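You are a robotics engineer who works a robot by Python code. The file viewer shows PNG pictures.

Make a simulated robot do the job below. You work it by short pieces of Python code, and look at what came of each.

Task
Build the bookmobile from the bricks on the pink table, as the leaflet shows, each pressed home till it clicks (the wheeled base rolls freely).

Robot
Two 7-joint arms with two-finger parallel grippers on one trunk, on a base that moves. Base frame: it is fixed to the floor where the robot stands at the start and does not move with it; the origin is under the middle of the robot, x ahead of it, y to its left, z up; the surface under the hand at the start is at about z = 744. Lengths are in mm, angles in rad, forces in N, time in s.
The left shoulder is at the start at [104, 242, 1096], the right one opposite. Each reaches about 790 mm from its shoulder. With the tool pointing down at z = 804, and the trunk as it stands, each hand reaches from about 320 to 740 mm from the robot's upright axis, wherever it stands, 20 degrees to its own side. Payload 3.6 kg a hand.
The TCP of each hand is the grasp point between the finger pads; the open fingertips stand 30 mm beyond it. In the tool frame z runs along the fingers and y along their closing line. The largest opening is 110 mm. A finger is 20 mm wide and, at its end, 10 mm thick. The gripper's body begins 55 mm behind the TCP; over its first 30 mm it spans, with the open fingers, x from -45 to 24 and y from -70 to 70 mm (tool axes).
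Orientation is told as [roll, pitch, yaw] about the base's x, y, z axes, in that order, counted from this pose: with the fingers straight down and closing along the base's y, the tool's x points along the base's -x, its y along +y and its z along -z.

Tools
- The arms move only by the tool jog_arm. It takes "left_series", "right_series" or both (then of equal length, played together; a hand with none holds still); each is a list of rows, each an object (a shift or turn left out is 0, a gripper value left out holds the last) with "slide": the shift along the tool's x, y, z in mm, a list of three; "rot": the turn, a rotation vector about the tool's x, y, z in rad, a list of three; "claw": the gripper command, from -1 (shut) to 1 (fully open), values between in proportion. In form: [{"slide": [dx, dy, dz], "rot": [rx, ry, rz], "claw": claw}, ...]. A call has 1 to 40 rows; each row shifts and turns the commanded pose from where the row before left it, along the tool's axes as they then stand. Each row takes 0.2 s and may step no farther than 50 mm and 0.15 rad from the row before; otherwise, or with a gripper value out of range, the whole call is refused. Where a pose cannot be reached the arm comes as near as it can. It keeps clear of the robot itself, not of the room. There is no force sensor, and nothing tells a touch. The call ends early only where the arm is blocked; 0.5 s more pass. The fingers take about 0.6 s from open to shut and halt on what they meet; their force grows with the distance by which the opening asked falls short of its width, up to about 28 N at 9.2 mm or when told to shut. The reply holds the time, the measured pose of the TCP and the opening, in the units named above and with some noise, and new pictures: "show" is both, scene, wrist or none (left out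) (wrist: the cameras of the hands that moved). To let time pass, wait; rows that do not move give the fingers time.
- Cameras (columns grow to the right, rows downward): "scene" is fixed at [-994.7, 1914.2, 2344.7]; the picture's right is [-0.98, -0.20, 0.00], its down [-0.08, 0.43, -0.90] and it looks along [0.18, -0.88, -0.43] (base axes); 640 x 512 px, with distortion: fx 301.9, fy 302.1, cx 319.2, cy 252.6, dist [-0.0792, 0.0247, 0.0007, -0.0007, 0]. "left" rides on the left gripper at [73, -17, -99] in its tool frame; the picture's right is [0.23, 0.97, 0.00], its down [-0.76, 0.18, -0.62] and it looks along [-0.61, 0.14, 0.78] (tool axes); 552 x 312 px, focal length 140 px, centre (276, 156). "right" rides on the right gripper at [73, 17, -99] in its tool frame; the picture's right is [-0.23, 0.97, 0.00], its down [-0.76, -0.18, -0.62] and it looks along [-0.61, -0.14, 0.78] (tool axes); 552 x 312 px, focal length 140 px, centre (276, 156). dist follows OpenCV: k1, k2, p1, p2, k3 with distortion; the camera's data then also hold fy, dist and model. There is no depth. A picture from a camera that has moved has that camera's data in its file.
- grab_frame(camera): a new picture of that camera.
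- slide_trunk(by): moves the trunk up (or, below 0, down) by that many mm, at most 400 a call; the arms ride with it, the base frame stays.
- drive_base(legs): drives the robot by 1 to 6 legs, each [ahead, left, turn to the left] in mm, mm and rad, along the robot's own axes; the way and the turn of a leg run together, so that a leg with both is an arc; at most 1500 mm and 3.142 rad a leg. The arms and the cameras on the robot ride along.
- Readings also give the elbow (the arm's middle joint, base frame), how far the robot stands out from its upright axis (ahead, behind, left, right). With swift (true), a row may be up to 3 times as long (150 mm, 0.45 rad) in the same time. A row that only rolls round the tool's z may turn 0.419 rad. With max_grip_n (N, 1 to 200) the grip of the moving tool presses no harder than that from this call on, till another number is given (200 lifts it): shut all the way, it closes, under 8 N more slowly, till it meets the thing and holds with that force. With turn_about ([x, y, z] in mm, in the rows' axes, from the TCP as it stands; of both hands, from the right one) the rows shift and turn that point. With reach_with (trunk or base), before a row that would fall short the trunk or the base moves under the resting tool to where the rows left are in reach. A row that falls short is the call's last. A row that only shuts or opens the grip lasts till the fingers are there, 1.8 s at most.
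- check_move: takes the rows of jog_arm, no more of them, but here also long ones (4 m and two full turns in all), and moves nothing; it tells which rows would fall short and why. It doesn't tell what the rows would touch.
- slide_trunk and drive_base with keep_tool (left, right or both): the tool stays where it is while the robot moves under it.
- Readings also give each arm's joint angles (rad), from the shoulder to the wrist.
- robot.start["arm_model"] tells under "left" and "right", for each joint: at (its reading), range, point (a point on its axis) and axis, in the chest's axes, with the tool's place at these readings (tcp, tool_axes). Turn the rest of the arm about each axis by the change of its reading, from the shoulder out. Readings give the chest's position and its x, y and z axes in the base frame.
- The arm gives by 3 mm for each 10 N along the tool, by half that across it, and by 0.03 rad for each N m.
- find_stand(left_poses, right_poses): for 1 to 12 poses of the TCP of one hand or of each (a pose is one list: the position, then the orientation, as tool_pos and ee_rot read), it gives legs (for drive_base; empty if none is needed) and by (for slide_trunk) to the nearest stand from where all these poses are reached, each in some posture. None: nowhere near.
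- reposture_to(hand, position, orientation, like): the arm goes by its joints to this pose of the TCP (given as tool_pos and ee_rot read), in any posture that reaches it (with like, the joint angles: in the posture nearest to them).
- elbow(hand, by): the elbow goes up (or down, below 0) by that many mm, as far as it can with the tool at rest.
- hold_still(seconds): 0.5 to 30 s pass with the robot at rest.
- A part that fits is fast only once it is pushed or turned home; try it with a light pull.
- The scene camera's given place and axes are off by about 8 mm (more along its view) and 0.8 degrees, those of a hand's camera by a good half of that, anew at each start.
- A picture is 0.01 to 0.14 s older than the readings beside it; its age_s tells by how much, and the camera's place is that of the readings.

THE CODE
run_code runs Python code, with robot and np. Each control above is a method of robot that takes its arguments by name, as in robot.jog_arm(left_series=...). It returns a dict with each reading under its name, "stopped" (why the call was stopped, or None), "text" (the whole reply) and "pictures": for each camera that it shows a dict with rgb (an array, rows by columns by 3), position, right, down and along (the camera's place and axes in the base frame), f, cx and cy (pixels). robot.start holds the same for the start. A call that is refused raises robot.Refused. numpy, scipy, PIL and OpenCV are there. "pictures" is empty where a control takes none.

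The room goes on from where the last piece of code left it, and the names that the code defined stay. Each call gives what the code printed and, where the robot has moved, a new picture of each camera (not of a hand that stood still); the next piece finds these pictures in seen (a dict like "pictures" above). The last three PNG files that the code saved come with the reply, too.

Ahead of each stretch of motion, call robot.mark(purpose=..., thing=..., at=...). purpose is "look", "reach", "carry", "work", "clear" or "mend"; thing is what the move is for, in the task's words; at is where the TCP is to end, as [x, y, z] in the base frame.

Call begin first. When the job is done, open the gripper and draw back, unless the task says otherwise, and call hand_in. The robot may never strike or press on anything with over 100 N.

Request:
begin()

```text
The code runs in /workdir/runs/start0.
time_s: 0.0
left_tool_pos: [335.1, 97.5, 1093.4]
left_ee_rot: [0.001, -0.001, 0.001]
left_finger_gap: 110.0
left_joint angles: [2.576, 0.569, -1.669, 2.187, 2.84, -1.784, 2.107]
left_elbow: [307.1, 386.6, 1284.2]
right_tool_pos: [442.2, -216.9, 1092.2]
right_ee_rot: [0.0, 0.0, 0.0]
right_finger_gap: 110.0
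right_joint angles: [2.311, 0.862, -1.578, 1.953, -1.923, 2.243, -2.805]
right_elbow: [303.8, -460.4, 1203.9]
trunk travel left (down, up): [-214.0, 549.0]
robot x, y, heading: [-2.5, 0.8, 0.003]
stands out: [497.0, 270.0, 447.0, 523.0]
chest position: [85.1, 0.2, 1104.6]
chest axes: [[0.9717, 0.0, -0.236], [0.0, 1.0, 0.0001], [0.236, -0.0001, 0.9717]]
at 0 s; pictures: scene, right, left
```

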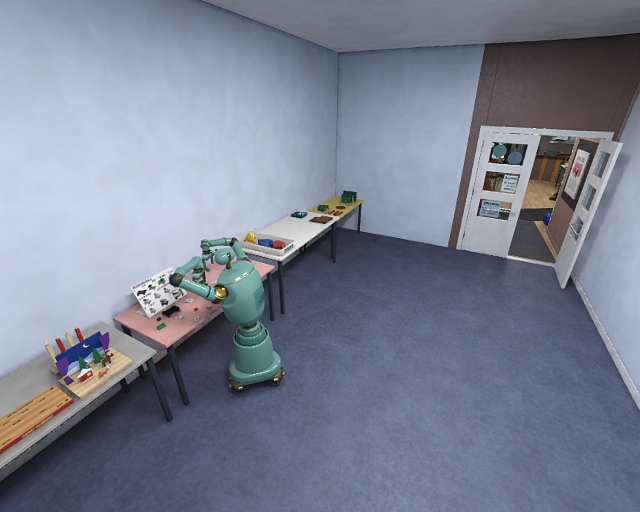

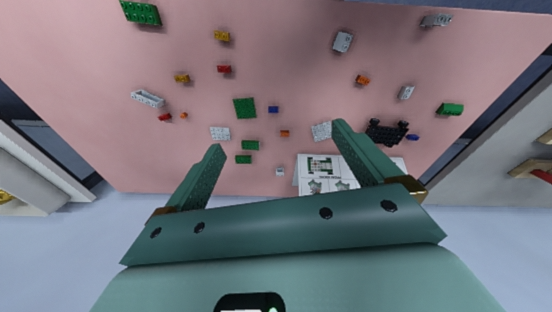

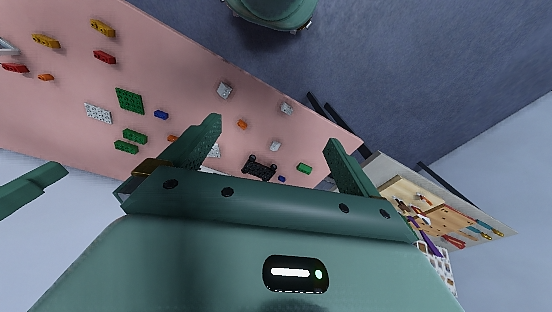

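```python
from PIL import Image
import cv2, json
s=robot.start
for k,v in s.items():
    if k!='pictures': print(k, v)
for c,p in s['pictures'].items():
    print(c,{k:(v if k!='rgb' else v.shape) for k,v in p.items()})
def up(rgb,name,box=None,k=3):
    im=Image.fromarray(rgb)
    if box: im=im.crop(box)
    im=im.resize((int(im.width*k),int(im.height*k)),Image.LANCZOS); im.save(name)
up(s['pictures']['scene']['rgb'],'a.png',(100,220,300,380),6)
up(s['pictures']['right']['rgb'],'b.png',None,3)
up(s['pictures']['left']['rgb'],'c.png',None,3)
```

```text
stopped None
text time_s: 0.0
left_tool_pos: [335.1, 97.5, 1093.4]
left_ee_rot: [0.001, -0.001, 0.001]
left_finger_gap: 110.0
left_joint angles: [2.576, 0.569, -1.669, 2.187, 2.84, -1.784, 2.107]
left_elbow: [307.1, 386.6, 1284.2]
right_tool_pos: [442.2, -216.9, 1092.2]
right_ee_rot: [0.0, 0.0, 0.0]
right_finger_gap: 110.0
right_joint angles: [2.311, 0.862, -1.578, 1.953, -1.923, 2.243, -2.805]
right_elbow: [303.8, -460.4, 1203.9]
trunk travel left (down, up): [-214.0, 549.0]
robot x, y, heading: [-2.5, 0.8, 0.003]
stands out: [497.0, 270.0, 447.0, 523.0]
chest position: [85.1, 0.2, 1104.6]
chest axes: [[0.9717, 0.0, -0.236], [0.0, 1.0, 0.0001], [0.236, -0.0001, 0.9717]]
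time_s 0.0
left_tool_pos [335.1, 97.5, 1093.4]
left_ee_rot [0.001, -0.001, 0.001]
left_finger_gap 110.0
left_joint angles [2.576, 0.569, -1.669, 2.187, 2.84, -1.784, 2.107]
left_elbow [307.1, 386.6, 1284.2]
right_tool_pos [442.2, -216.9, 1092.2]
right_ee_rot [0.0, 0.0, 0.0]
right_finger_gap 110.0
right_joint angles [2.311, 0.862, -1.578, 1.953, -1.923, 2.243, -2.805]
right_elbow [303.8, -460.4, 1203.9]
trunk travel left (down, up) [-214.0, 549.0]
robot x, y, heading [-2.5, 0.8, 0.003]
stands out [497.0, 270.0, 447.0, 523.0]
chest position [85.1, 0.2, 1104.6]
chest axes [[0.9717, 0.0, -0.236], [0.0, 1.0, 0.0001], [0.236, -0.0001, 0.9717]]
arm_model {'left': {'at': [2.57523, 0.56968, -1.66801, 2.18742, 2.8393, -1.78442, 2.10731], 'range': [[-1.15192, 2.96706], [-0.40143, 2.56563], [-2.56563, 2.56563], [0.03491, 2.51327], [-2.86234, 2.86234], [-2.86234, 2.86234], [-3.00197, 3.00197]], 'point': [[20.3, 173.7, -3.7], [20.3, 241.8, -3.7], [62.5, 292.3, 62.8], [171.9, 385.6, 229.7], [192.6, 292.5, 245.7], [200.5, 97.6, 229.3], [213.5, 97.6, 175.8]], 'axis': [[0.0, -1.0, 0.0001], [-0.8442, 0.0, 0.536], [-0.4514, -0.5393, -0.7109], [0.8122, 0.0817, -0.5777], [-0.0405, 0.9957, 0.0839], [-0.8417, 0.442, 0.3101], [-0.2361, 0.0001, 0.9717]], 'slides': [False, False, False, False, False, False, False], 'tcp': [245.4, 97.5, 44.6], 'tool_axes': [[-0.9717, -0.0008, -0.2361], [-0.0008, 1.0, -0.0003], [0.2361, -0.0001, -0.9717]]}, 'right': {'at': [2.31116, 0.86167, -1.57743, 1.95337, -1.9237, 2.24362, -2.80509], 'range': [[-1.15192, 2.96706], [-0.40143, 2.56563], [-2.56563, 2.56563], [0.03491, 2.51327], [-2.86234, 2.86234], [-2.86234, 2.86234], [-3.00197, 3.00197]], 'point': [[20.3, -173.6, -3.7], [20.3, -241.6, -3.7], [65.2, -312.7, 37.4], [186.6, -459.5, 148.2], [237.5, -391.1, 193.9], [304.9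, -217.3, 253.9], [317.9, -217.3, 200.5]], 'axis': [[0.0, -1.0, 0.0001], [0.675, -0.0001, -0.7378], [0.4804, -0.7589, 0.4396], [-0.6713, 0.0044, 0.7412], [0.3443, 0.8874, 0.3066], [-0.1602, 0.8171, -0.5538], [0.2356, -0.0003, -0.9719]], 'slides': [False, False, False, False, False, False, False], 'tcp': [349.7, -217.4, 69.3], 'tool_axes': [[-0.9719, -0.0003, -0.2356], [-0.0002, 1.0, -0.0004], [0.2356, -0.0003, -0.9719]]}}
scene {'position': array([-994.7, 1914.2, 2344.7]), 'right': array([-0.9807, -0.1953,  0.    ]), 'down': array([-0.0847,  0.4251, -0.9012]), 'along': array([ 0.176 , -0.8838, -0.4335]), 'f': 301.9, 'cx': 319.2, 'cy': 252.6, 'fy': 302.1, 'dist': array([-0.0792,  0.0247,  0.0007, -0.0007,  0.    ]), 'model': 'radial', 'age_s': 0.03, 'rgb': (512, 640, 3)}
right {'position': array([ 370.3, -200.4, 1191.8]), 'right': array([ 0.2264,  0.974 , -0.0029]), 'down': array([ 0.7631, -0.1755,  0.622 ]), 'along': array([ 0.6053, -0.1431, -0.7831]), 'f': 140.3, 'cx': 276.0, 'cy': 156.0, 'age_s': 0.05, 'rgb': (312, 552, 3)}
left {'position': array([ 262.1,   79.9, 1191.6]), 'right': array([-2.285e-01,  9.736e-01, -7.000e-04]), 'down': array([0.7608, 0.179 , 0.6237]), 'along': array([ 0.6074,  0.1421, -0.7816]), 'f': 140.3, 'cx': 276.0, 'cy': 156.0, 'age_s': 0.05, 'rgb': (312, 552, 3)}
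at 0 s; pictures: a.png, b.png, c.png
```

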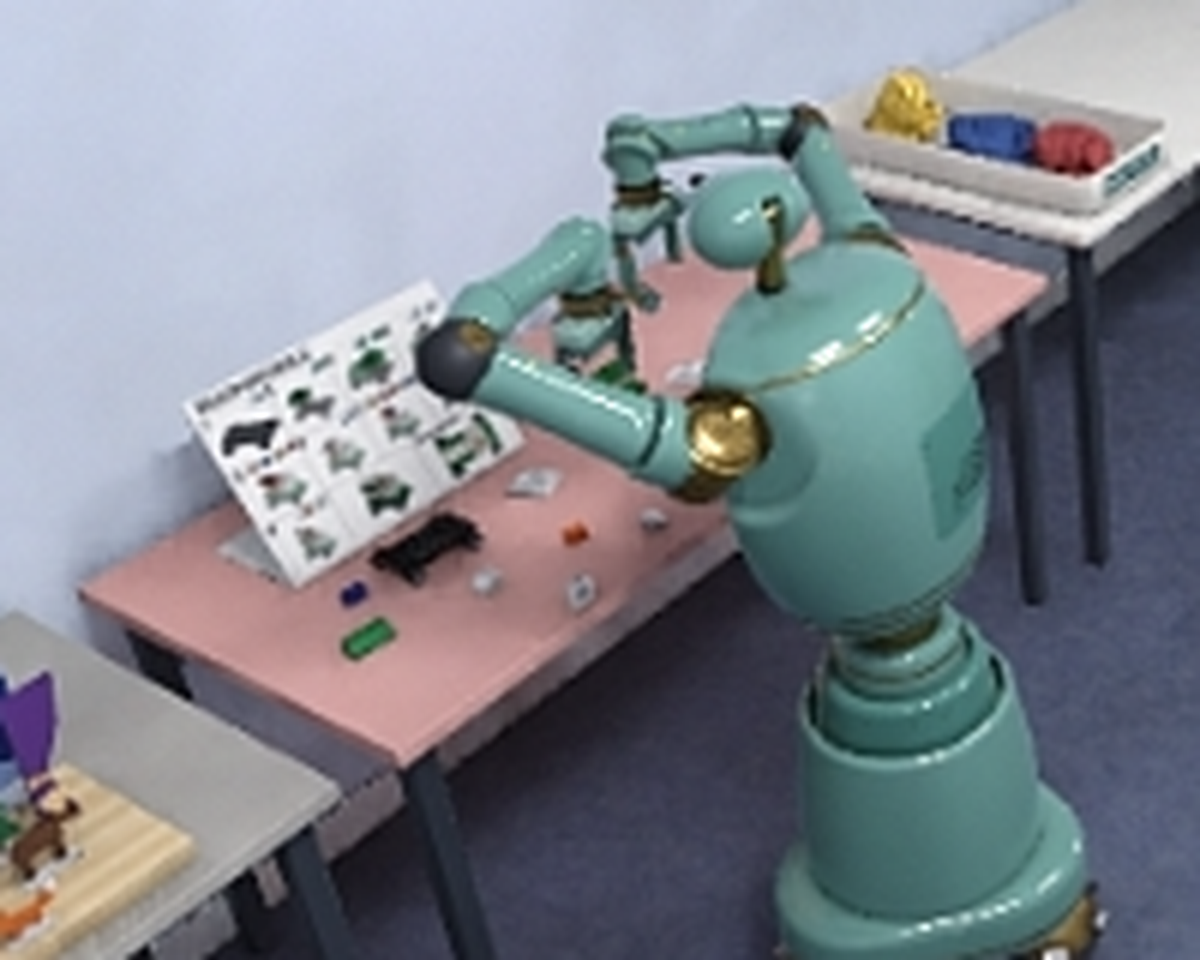

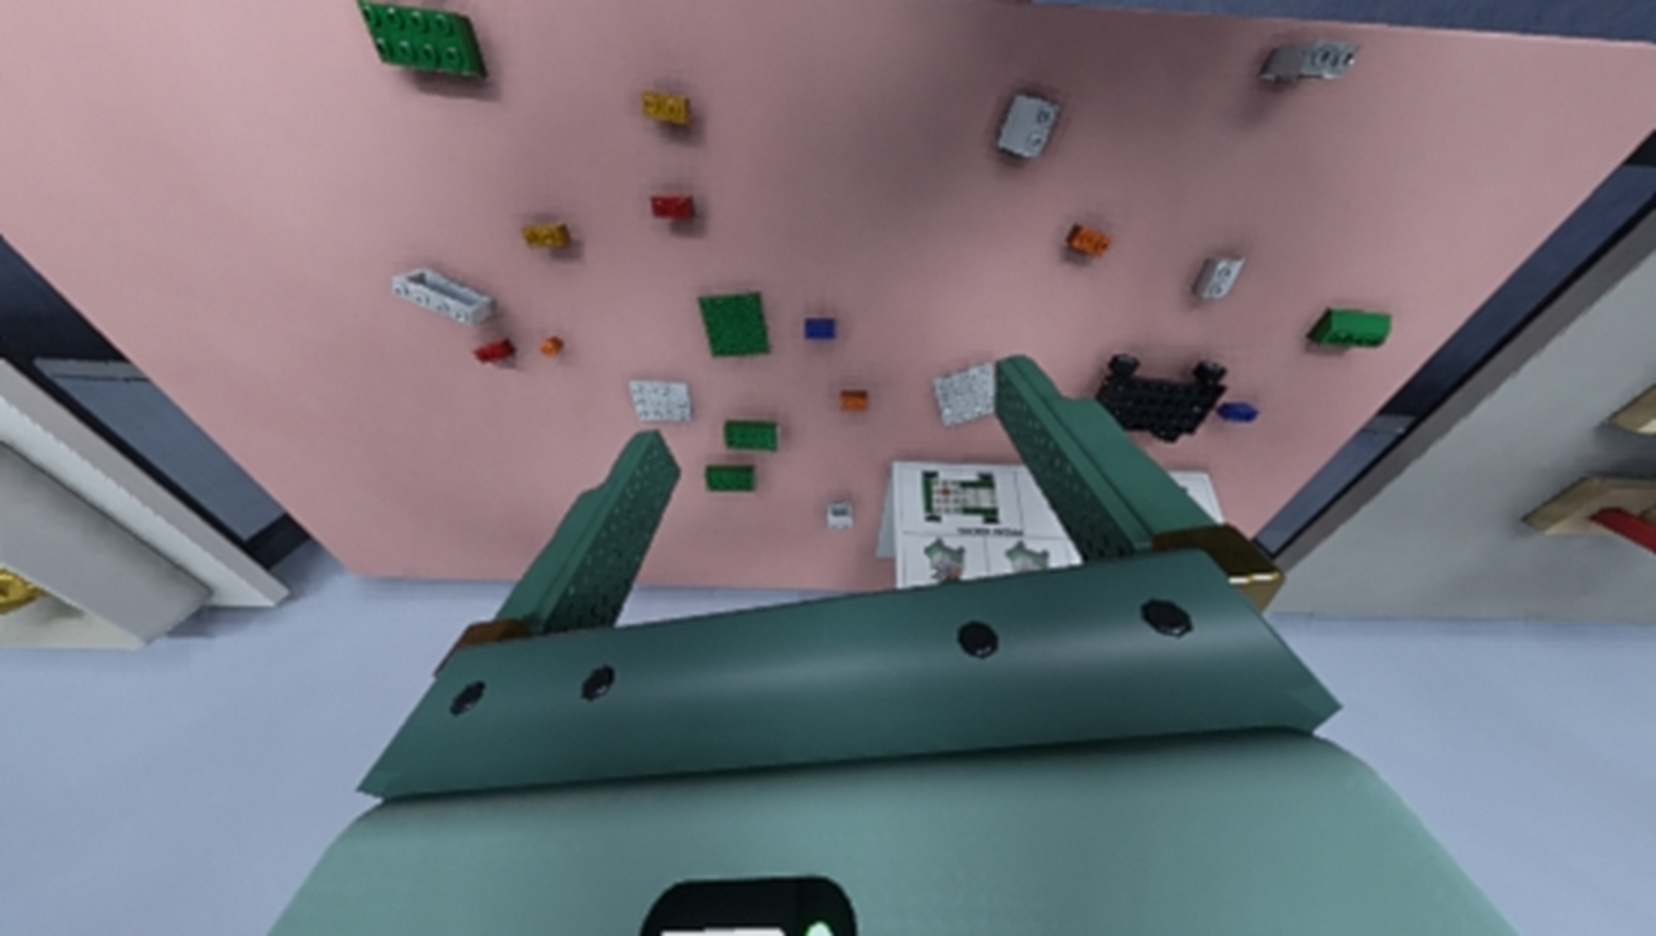

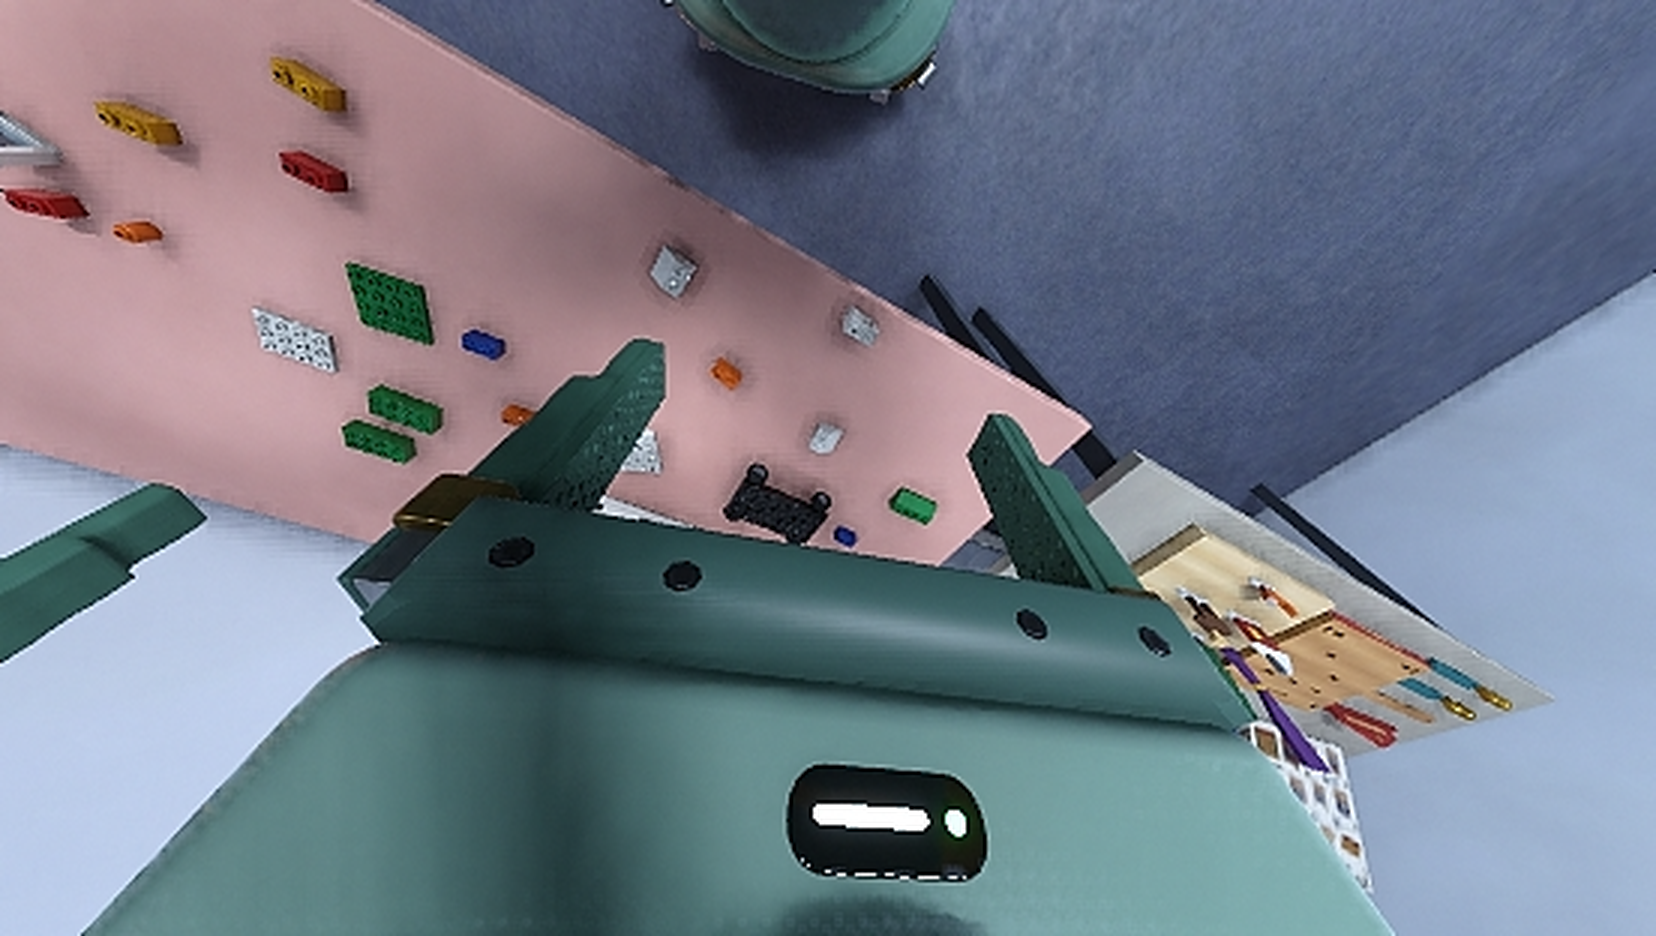

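```python
from scipy.spatial.transform import Rotation as Rot
R0=np.diag([-1.,1,-1])
def R_of(e): return Rot.from_euler('xyz',e).as_matrix()@R0
def e_of(R): return Rot.from_matrix(R@R0).as_euler('xyz')
def proj(p,P):
    P=np.atleast_2d(np.array(P,float))-p['position']
    x=P@p['right'];y=P@p['down'];z=P@p['along']
    x=x/z;y=y/z
    if 'dist' in p:
        k1,k2,p1,p2,k3=p['dist'];r2=x*x+y*y;d=1+k1*r2+k2*r2**2+k3*r2**3
        x,y=x*d+2*p1*x*y+p2*(r2+2*x*x),y*d+p1*(r2+2*y*y)+2*p2*x*y
    u=p['cx']+p['f']*x;v=p['cy']+p.get('fy',p['f'])*y
    u[z<=0]=-1e4
    return np.c_[u,v]
def ray(p,u,v):
    if 'dist' in p:
        K=np.array([[p['f'],0,p['cx']],[0,p['fy'],p['cy']],[0,0,1]])
        x,y=cv2.undistortPoints(np.array([[[u,v]]],float),K,p['dist'])[0,0]
    else: x=(u-p['cx'])/p['f'];y=(v-p['cy'])/p['f']
    d=x*p['right']+y*p['down']+p['along'];return d/np.linalg.norm(d)
def onz(p,u,v,z):
    d=ray(p,u,v);return p['position']+d*(z-p['position'][2])/d[2]
def tri(obs):
    A=np.zeros((3,3));b=np.zeros(3)
    for p,u,v in obs:
        d=ray(p,u,v);M=np.eye(3)-np.outer(d,d);A+=M;b+=M@p['position']
    X=np.linalg.solve(A,b);return X,[np.round(proj(p,X)[0]-[u,v],1) for p,u,v in obs]
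def ortho(p,x0,x1,y0,y1,z,k=1.,grid=50,name=None):
    xs=np.arange(x1,x0,-1/k);ys=np.arange(y1,y0,-1/k)
    X,Y=np.meshgrid(xs,ys,indexing='ij')
    uv=proj(p,np.c_[X.ravel(),Y.ravel(),np.full(X.size,z)]).astype(np.float32)
    im=cv2.remap(p['rgb'],uv[:,0].reshape(X.shape)-0.5,uv[:,1].reshape(X.shape)-0.5,cv2.INTER_CUBIC)
    if grid:
        for x in np.arange(np.ceil(x0/grid)*grid,x1,grid):
            r=int((x1-x)*k);cv2.line(im,(0,r),(12,r),(255,255,0),1);cv2.putText(im,str(int(x)),(14,r+4),0,0.4,(255,255,0),1)
            for y in np.arange(np.ceil(y0/grid)*grid,y1,grid):
                c=int((y1-y)*k);cv2.circle(im,(c,r),1,(255,255,0),-1)
        for y in np.arange(np.ceil(y0/grid)*grid,y1,grid):
            c=int((y1-y)*k);cv2.putText(im,str(int(y)),(c-12,12),0,0.4,(255,255,0),1)
    if name: Image.fromarray(im).save(name)
    return im
P0=s['pictures']
ortho(P0['right'],250,1000,-700,600,750,1.2,name='a.png')
ortho(P0['left'],250,1000,-700,600,750,1.2,name='b.png')
sc=P0['scene']
for uv in [(100+297/6,220+588/6),(100+527/6,220+440/6),(100+80/6,220+595/6),(100+402/6,220+762/6),(100+1048/6,220+280/6)]:
    print(onz(sc,*uv,744))
print(onz(P0['right'],893/3,462/3,744),onz(P0['right'],1207/3,472/3,744))
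for z in (880,920,960): print(z,onz(sc,100+183/6,220+402/6,z),onz(sc,100+430/6,220+280/6,z))
```

```text
[831.32875013 203.77061451 744.        ]
[ 723.23236896 -211.81590302  744.        ]
[1132.87268757  288.08278684  744.        ]
[458.70234057 480.20744262 744.        ]
[  72.16975763 -897.04821593  744.        ]
[ 725.97068148 -194.85201729  744.        ] [839.12564264 220.10686341 744.        ]
880 [1170.70758412  -11.8882884   880.        ] [1034.72777464 -444.5586573   880.        ]
920 [1111.57171782   40.7119243   920.        ] [ 979.3054281  -380.14249952  920.        ]
960 [1052.43585153   93.31213699  960.        ] [ 923.88308155 -315.72634175  960.        ]
at 0 s; pictures: a.png, b.png
```

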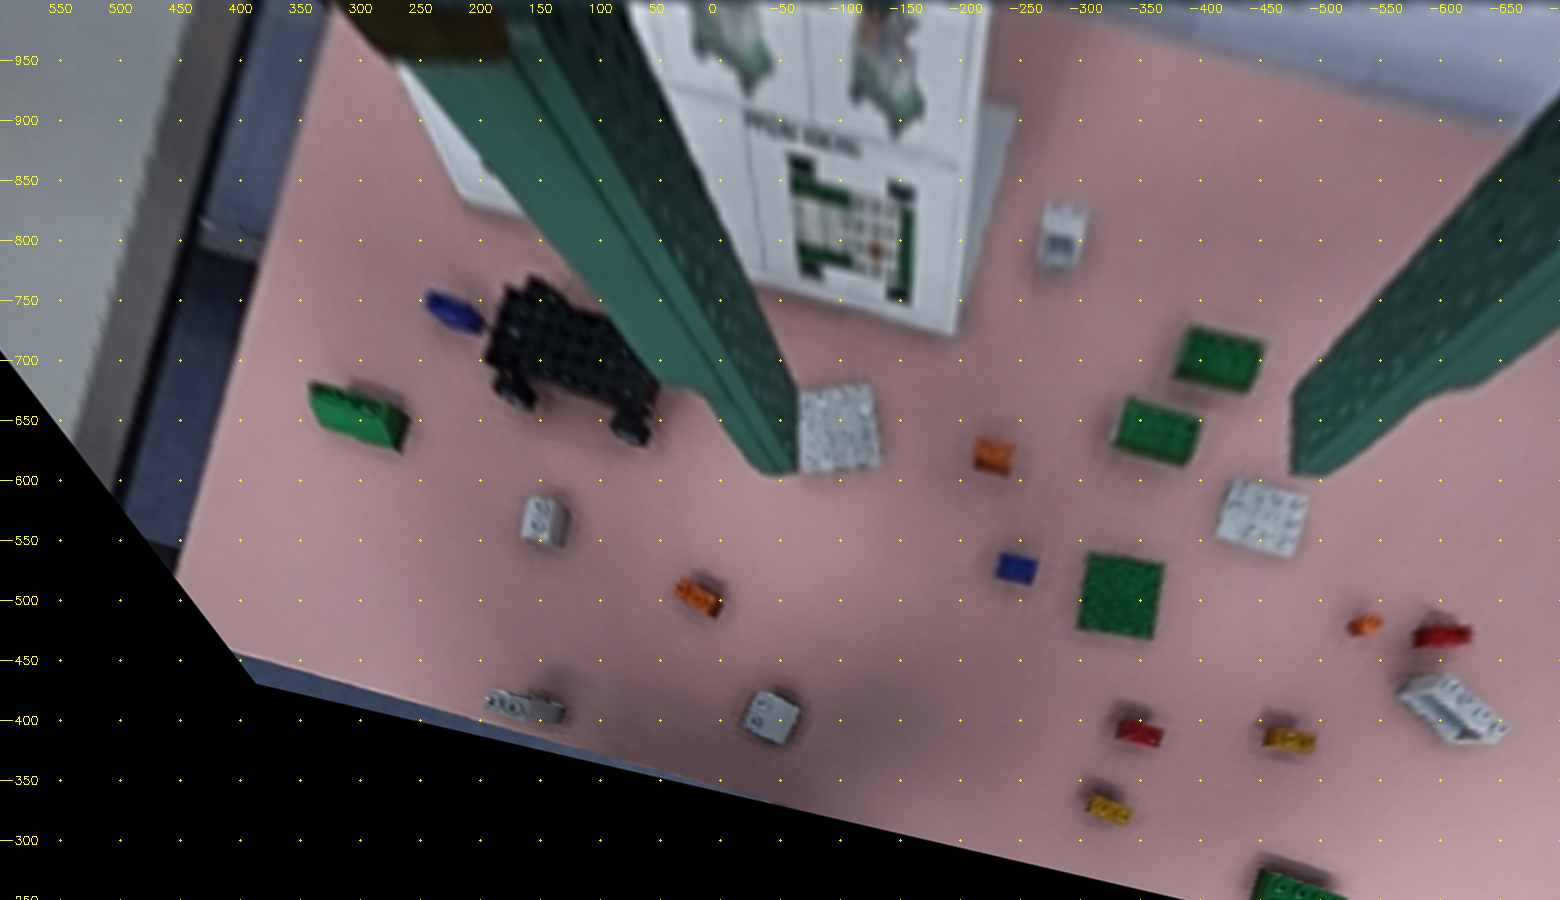

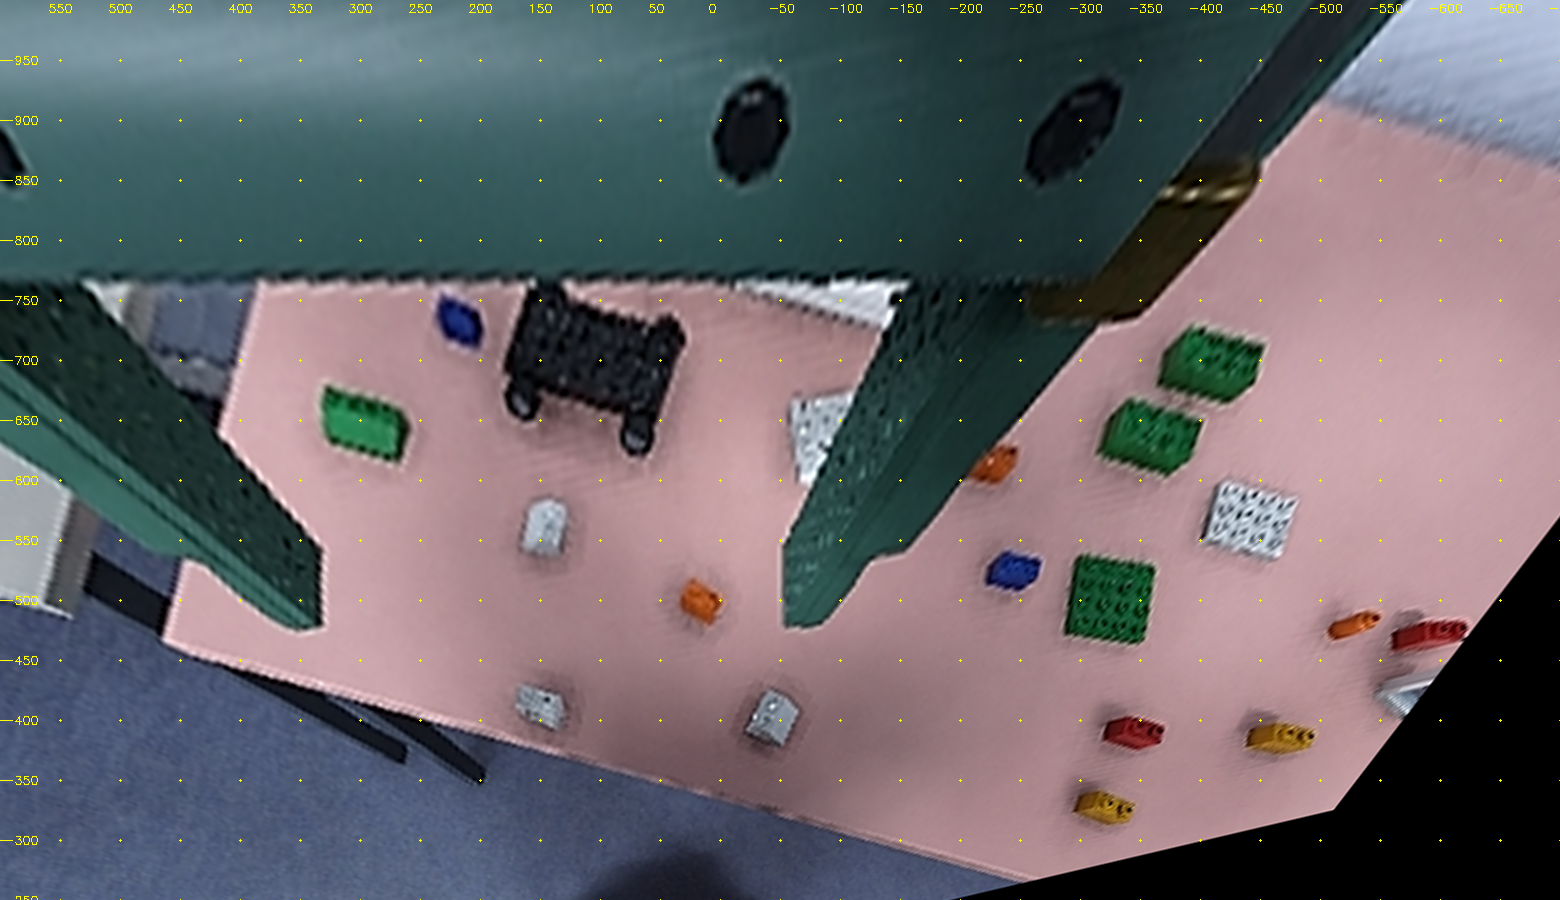

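```python
from scipy.spatial.transform import Slerp
CAMT={'left':np.array([73,-17,-99.]),'right':np.array([73,17,-99.])}
cmd={h:[np.array(s[h+'_tool_pos'],float),R_of(s[h+'_ee_rot'])] for h in('left','right')}
last=s
def claw(mm): return float(np.clip(mm/55-1,-1,1))
def plan(h,wps,vmax=45,wmax=0.135,ease=True,start=None,n=None):
    # wps: list of (pos,R); smooth path through them, corners rounded; returns poses
    p0,Ra=start if start is not None else cmd[h]
    Ps=[np.array(p0,float)];Rs=[Ra]
    for p,R in wps: Ps.append(np.array(p,float));Rs.append(R if R is not None else Rs[-1])
    L=[max(np.linalg.norm(Ps[i+1]-Ps[i])/vmax,Rot.from_matrix(Rs[i].T@Rs[i+1]).magnitude()/wmax,1e-6) for i in range(len(Ps)-1)]
    T=np.r_[0,np.cumsum(L)];tot=T[-1]
    N=n or int(np.ceil(tot+(1.5 if ease and tot>1 else 0)))
    N=max(N,1)
    w=np.ones(N)
    if ease and N>=3:
        w[0]=w[-1]=0.45
        if N>=6: w[1]=w[-2]=0.85;w[0]=w[-1]=0.4
    t=np.clip(np.cumsum(w)/w.sum()*tot,0,tot)
    sl=Slerp(T,Rot.from_matrix(Rs));Pa=np.array(Ps)
    return [(np.array([np.interp(x,T,Pa[:,k]) for k in range(3)]),sl(x).as_matrix()) for x in t]
def rows_of(h,poses,grip=None,start=None):
    p,R=start if start is not None else cmd[h];rows=[]
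    for i,(q,Q) in enumerate(poses):
        r={'slide':[float(v) for v in R.T@(q-p)],'rot':[float(v) for v in Rot.from_matrix(R.T@Q).as_rotvec()]}
        if grip is not None:
            g=grip.get(i) if isinstance(grip,dict) else (grip if i==0 else None)
            if g is not None: r['claw']=claw(g)
        rows.append(r);p,R=q,Q
    return rows
def report(r,hs=('left','right')):
    for h in hs:
        dp=np.array(r[h+'_tool_pos'])-cmd[h][0];dr=Rot.from_matrix(R_of(r[h+'_ee_rot'])@cmd[h][1].T).as_rotvec()
        print(h,r[h+'_tool_pos'],r[h+'_ee_rot'],'gap',r[h+'_finger_gap'],'err',np.round(dp,1),np.round(dr,3))
    if r['stopped']: print('STOPPED',r['stopped'])
def run(h,poses,grip=None,quiet=False,**kw):
    global last
    r=robot.jog_arm(**{h+'_series':rows_of(h,poses,grip)},**kw);last=r
    cmd[h]=[poses[-1][0].copy(),poses[-1][1].copy()]
    if not quiet or r['stopped']: report(r,[h])
    return r
def go(h,wps,grip=None,vmax=45,wmax=0.135,ease=True,**kw): return run(h,plan(h,wps,vmax,wmax,ease),grip,**kw)
def chk(h,wps,start=None):
    r=robot.check_move(**{h+'_series':rows_of(h,plan(h,wps))});print(r['text'])
def snap(c,n=4):
    fs=[robot.grab_frame(camera=c)['pictures'][c] for i in range(n)]
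    p=dict(fs[-1]);p['rgb']=np.clip(np.mean([f['rgb'].astype(float) for f in fs],0)+.5,0,255).astype(np.uint8)
    for k in('position','right','down','along'): p[k]=np.mean([f[k] for f in fs],0)
    return p
Rl=R_of([0,-0.72,-0.26]);pl=np.array([636,48,1027.])-Rl@CAMT['left'];print(pl)
chk('left',[(pl,Rl)])
t=robot.grab_frame(camera='left');print(t['text'],t.keys())
```

```text
[ 756.49265963   33.53759895 1000.70631387]
every row is in reach
taken dict_keys(['stopped', 'text', 'taken', 'pictures'])
at 0 s; pictures: scene
```

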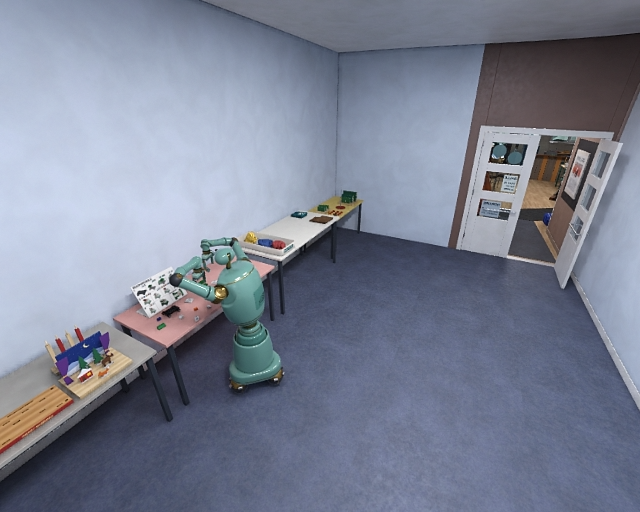

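```python
robot.mark(purpose='look',thing='the leaflet',at=list(map(float,pl)))
r=go('left',[(pl,Rl)])
L1=snap('left',6)
Image.fromarray(L1['rgb'][::-1,::-1]).resize((552*3,312*3),Image.LANCZOS).save('a.png')
print(r['text'])
```

```text
left [756.6, 35.0, 1001.5] [0.004, -0.72, -0.26] gap 110.0 err [0.1 1.5 0.8] [ 0.003 -0.001  0.003]
time_s: 3.0
left_tool_pos: [756.6, 35.0, 1001.5]
left_ee_rot: [0.004, -0.72, -0.26]
left_finger_gap: 110.0
left_joint angles: [1.869, 0.136, -1.518, 0.951, 1.51, -1.239, 0.997]
left_elbow: [417.3, 258.5, 1116.3]
right_tool_pos: [442.1, -217.6, 1096.0]
right_ee_rot: [0.0, 0.0, 0.0]
right_finger_gap: 110.0
right_joint angles: [2.318, 0.86, -1.578, 1.95, -1.922, 2.25, -2.81]
right_elbow: [299.3, -459.5, 1207.1]
left joints allow a turn about the tool's z of: [3.84, -1.92]
trunk travel left (down, up): [-214.0, 549.0]
robot x, y, heading: [-2.5, 0.8, 0.003]
stands out: [799.0, 270.0, 323.0, 522.0]
chest position: [85.2, 0.3, 1104.5]
chest axes: [[0.9717, 0.0, -0.2362], [0.0, 1.0, 0.0], [0.2362, 0.0, 0.9717]]
at 3 s; pictures: scene, left, a.png
```

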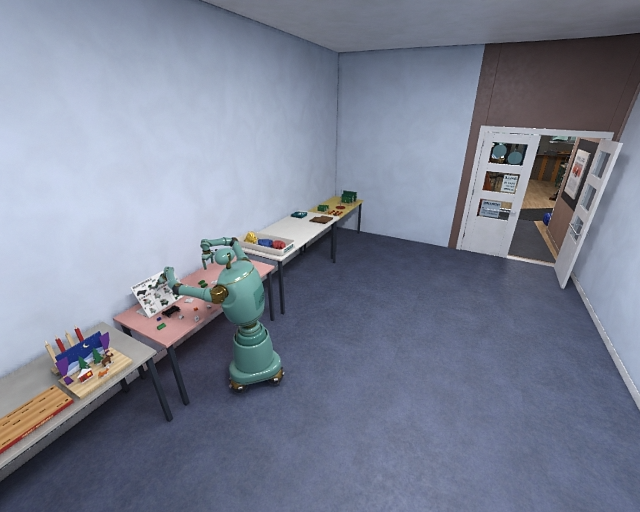

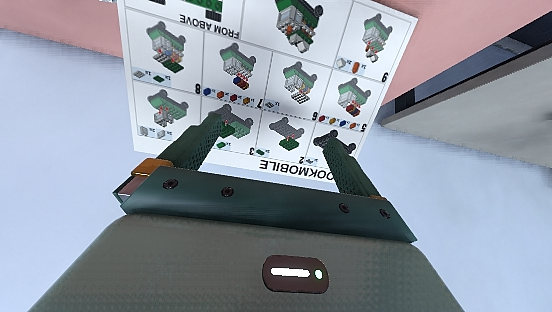

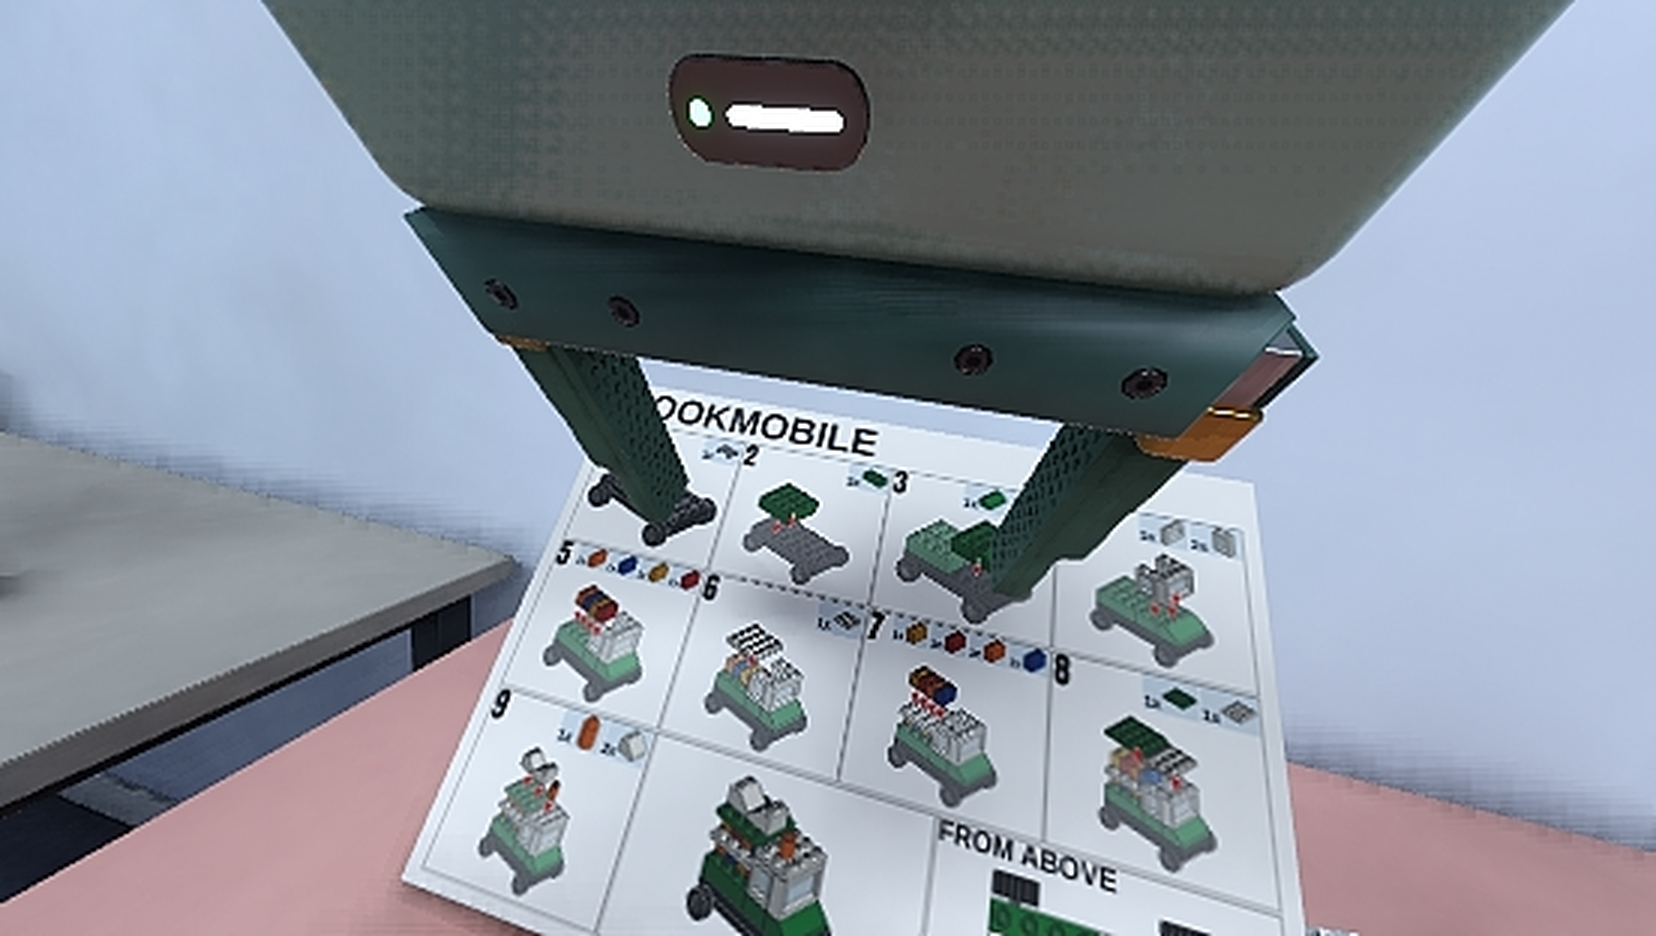

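```python
from scipy.optimize import least_squares
def fl(u,v,k=3): return (552-u/k,312-v/k)
def Lpt(x,a,b): # a along width from left, b up the sheet
    o=x[:3];yaw,lean=x[3],x[4]
    ex=np.array([np.sin(yaw),-np.cos(yaw),0]);n=np.array([np.cos(yaw),np.sin(yaw),0])
    ey=n*np.cos(lean)+np.array([0,0,np.sin(lean)])
    return o+a*ex+b*ey
def linedist(p,A,B,uv):
    a,b=proj(p,[A,B]);d=(b-a)/np.linalg.norm(b-a);e=np.array(uv)-a;return d[0]*e[1]-d[1]*e[0]
def res(x):
    W,H=x[5],x[6];r=[]
    r+=list(proj(L1,Lpt(x,0,0))[0]-fl(403,880))
    r+=list(proj(L1,Lpt(x,W,H))[0]-fl(1254,484))
    r+=[linedist(L1,Lpt(x,0,0),Lpt(x,0,H),fl(585,467)),linedist(L1,Lpt(x,W,0),Lpt(x,W,H),fl(1304,930)),linedist(L1,Lpt(x,0,H),Lpt(x,W,H),fl(660,385)),linedist(L1,Lpt(x,0,0),Lpt(x,W,0),fl(548,935))]
    r+=list(proj(P0['right'],Lpt(x,W,0))[0]-[893/3,462/3])+list(proj(P0['right'],Lpt(x,0,0))[0]-[1207/3,472/3])
    r+=[linedist(P0['right'],Lpt(x,W,0),Lpt(x,W,H),(897/3,585/3))]
    r+=list(0.3*(proj(sc,Lpt(x,0,H))[0]-[100+183/6,220+402/6]))+list(0.3*(proj(sc,Lpt(x,W,H))[0]-[100+430/6,220+280/6]))
    r+=[(x[2]-746)/3]
    return r
f=least_squares(res,[835,215,746,-0.26,1.0,420,297]);LX=f.x;print(np.round(LX,3),np.round(f.fun,1))
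def rect(p,a0,a1,b0,b1,k=4,name=None,x=None):
    x=LX if x is None else x
    A,B=np.meshgrid(np.arange(a0,a1,1/k),np.arange(b1,b0,-1/k))
    o=Lpt(x,0,0);ex=Lpt(x,1,0)-o;ey=Lpt(x,0,1)-o
    uv=proj(p,o+A.reshape(-1,1)*ex+B.reshape(-1,1)*ey).astype(np.float32)-0.5
    im=cv2.remap(p['rgb'],uv[:,0].reshape(A.shape),uv[:,1].reshape(A.shape),cv2.INTER_LANCZOS4)
    if name: Image.fromarray(im).save(name)
    return im
rect(L1,-10,440,-10,310,3.6,'a.png');
```

```text
[ 8.24232e+02  2.11997e+02  7.48293e+02 -2.62000e-01  1.05400e+00
  4.21514e+02  3.01152e+02] [-0.5  0.2  0.4  0.5  0.7 -0.3 -0.7  0.3 -0.3 -1.5 -0.3 -1.8  0.1 -0.1
  0.3 -0.1  0.   0.8]
at 3 s; pictures: a.png
```

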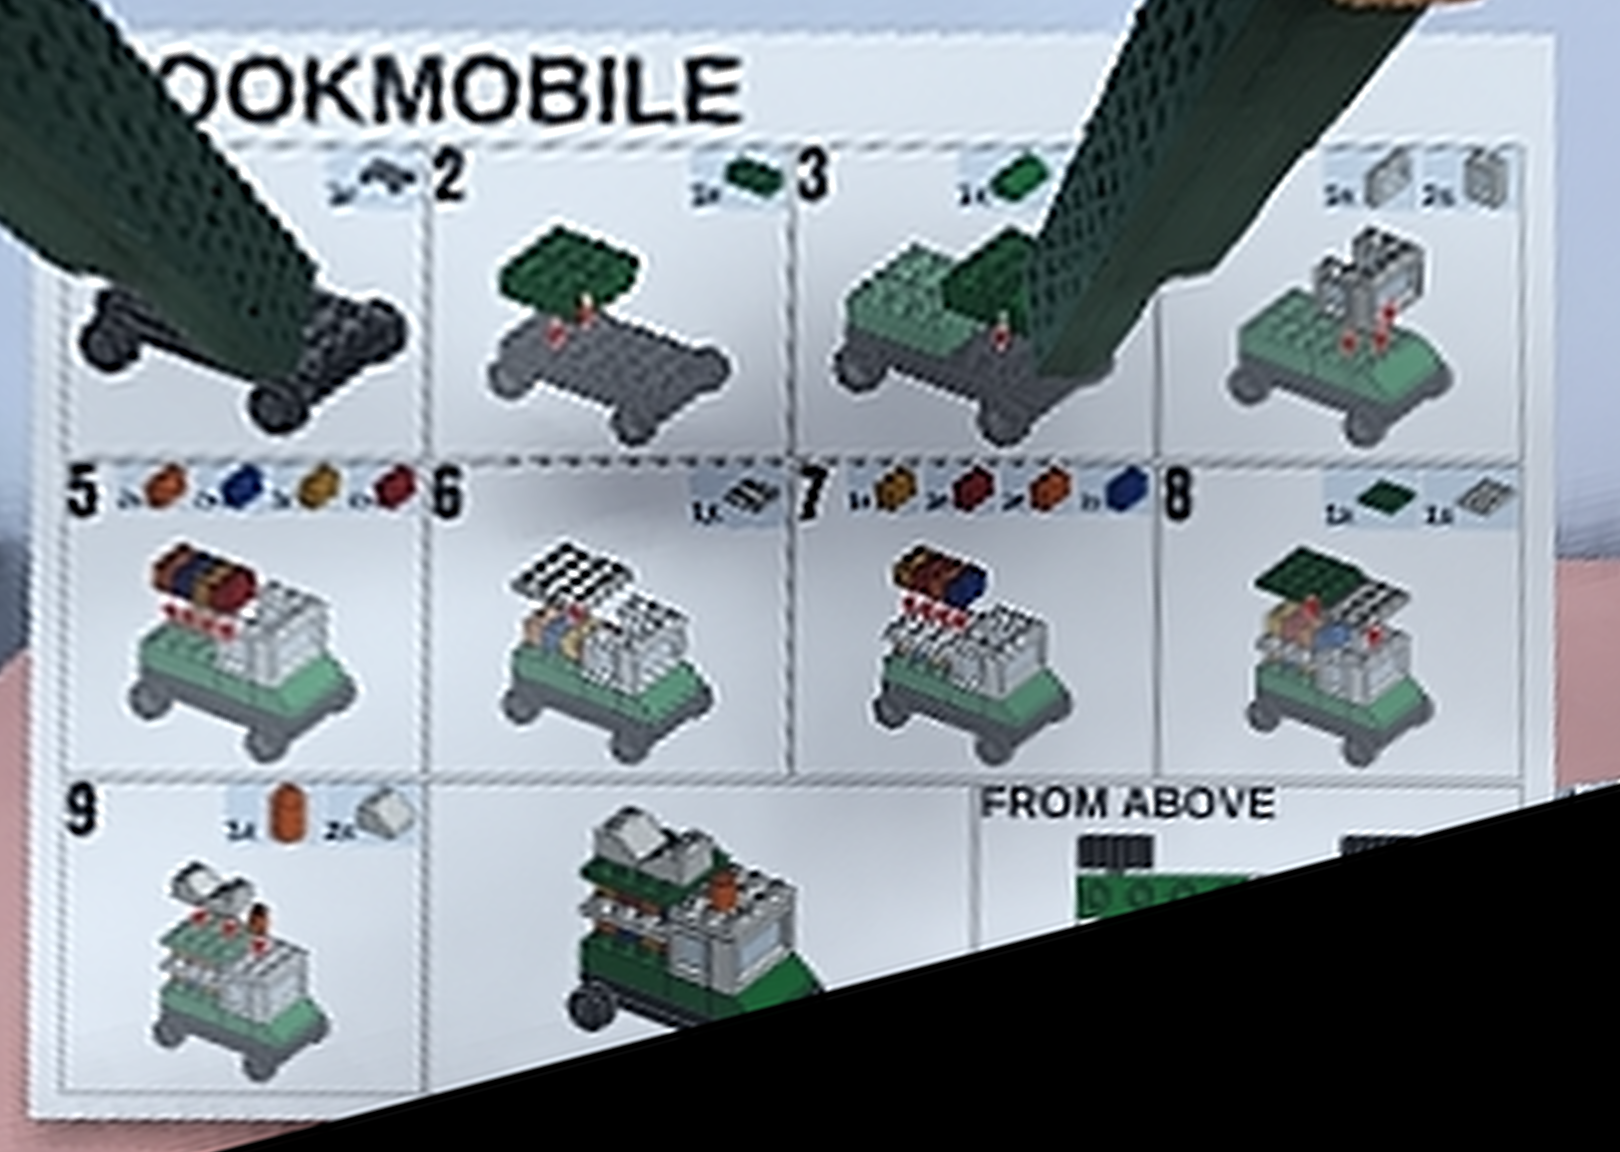

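```python
CAX={}
for h in('left','right'):
    R=R_of(s[h+'_ee_rot']);p=P0[h]
    CAX[h]=np.c_[R.T@p['right'],R.T@p['down'],R.T@p['along']];print(CAX[h].T, R.T@(p['position']-s[h+'_tool_pos']))
def vcam(h,p,R):
    A=R@CAX[h];return dict(position=p+R@CAMT[h],right=A[:,0],down=A[:,1],along=A[:,2],f=140.3,cx=276.,cy=156.)
def leafpose(a,blow,tau,clear):
    o=Lpt(LX,0,0);ex=Lpt(LX,1,0)-o;ey=Lpt(LX,0,1)-o;n=np.cross(ey,ex)
    z=np.cos(tau)*n+np.sin(tau)*ey
    rt=CAX['left'][:,0].copy();rt[2]=0;rt/=np.linalg.norm(rt)
    Bt=np.c_[rt,np.cross([0,0,1],rt),[0,0,1]];Bw=np.c_[-ex,np.cross(z,-ex),z];R=Bw@Bt.T
    tips=np.array([[x,y,30] for x in(-10,10) for y in(-66,66)])
    d=(tips@R.T@n).max()+clear
    p=o-n*d
    c=vcam('left',p,R);dr=ray(c,276,0);hit=c['position']+dr*((o-c['position'])@n)/(dr@n)
    p=p+(Lpt(LX,a,blow)-hit)
    return p,R
VP=[leafpose(210,178,0.25,25),leafpose(210,90,0.25,22),leafpose(230,2,0.05,20)]
for (p,R),(b0,b1) in zip(VP,[(185,250),(97,162),(10,88)]):
    c=vcam('left',p,R);print(p.round(),e_of(R).round(2),c['position'].round(),proj(c,[Lpt(LX,a,b) for b in(b0,b1) for a in(20,400)]).round().tolist())
chk('left',VP)
```

```text
[[ 0.22752687  0.97382705  0.0014463 ]
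 [-0.76160194  0.17886196 -0.62276016]
 [-0.60675989  0.14071025  0.78234825]] [ 72.919327  -17.4287095 -98.2904463]
[[-0.2264  0.974   0.0029]
 [-0.7631 -0.1755 -0.622 ]
 [-0.6053 -0.1431  0.7831]] [ 71.9  16.5 -99.6]
[ 845.  -11. 1007.] [ 0.69 -1.22 -0.99] [734.  19. 961.] [[549.0, 15.0], [4.0, 15.0], [454.0, 101.0], [98.0, 100.0]]
[806.  -0. 929.] [ 0.69 -1.22 -0.99] [694.  30. 883.] [[555.0, 15.0], [-1.0, 15.0], [457.0, 102.0], [96.0, 102.0]]
[769. -11. 860.] [ 0.42 -1.05 -0.74] [651.  21. 837.] [[560.0, 16.0], [47.0, 16.0], [466.0, 115.0], [123.0, 115.0]]
every row is in reach
at 3 s; pictures: scene
```

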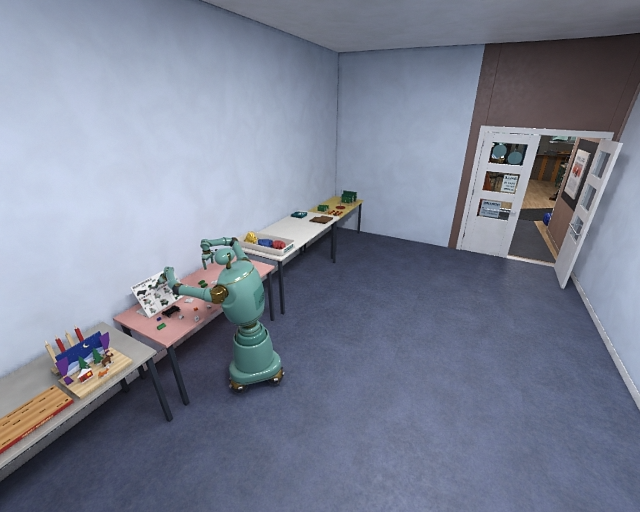

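```python
robot.mark(purpose='look',thing='the leaflet',at=list(map(float,VP[0][0])))
r=go('left',[VP[0]])
L2=snap('left',8)
rect(L2,0,215,170,280,7.5,'a.png');rect(L2,205,420,170,280,7.5,'b.png');
print(r['left_elbow'],r['left_joint angles'])
```

```text
left [844.6, -12.3, 1007.0] [0.686, -1.221, -0.978] gap 110.0 err [-0.6 -1.4 -0.1] [-0.002  0.002  0.001]
[403.7, 159.2, 1076.8] [1.752, -0.175, -1.681, 0.37, 0.756, -0.384, 0.908]
at 6 s; pictures: scene, left, a.png, b.png
```

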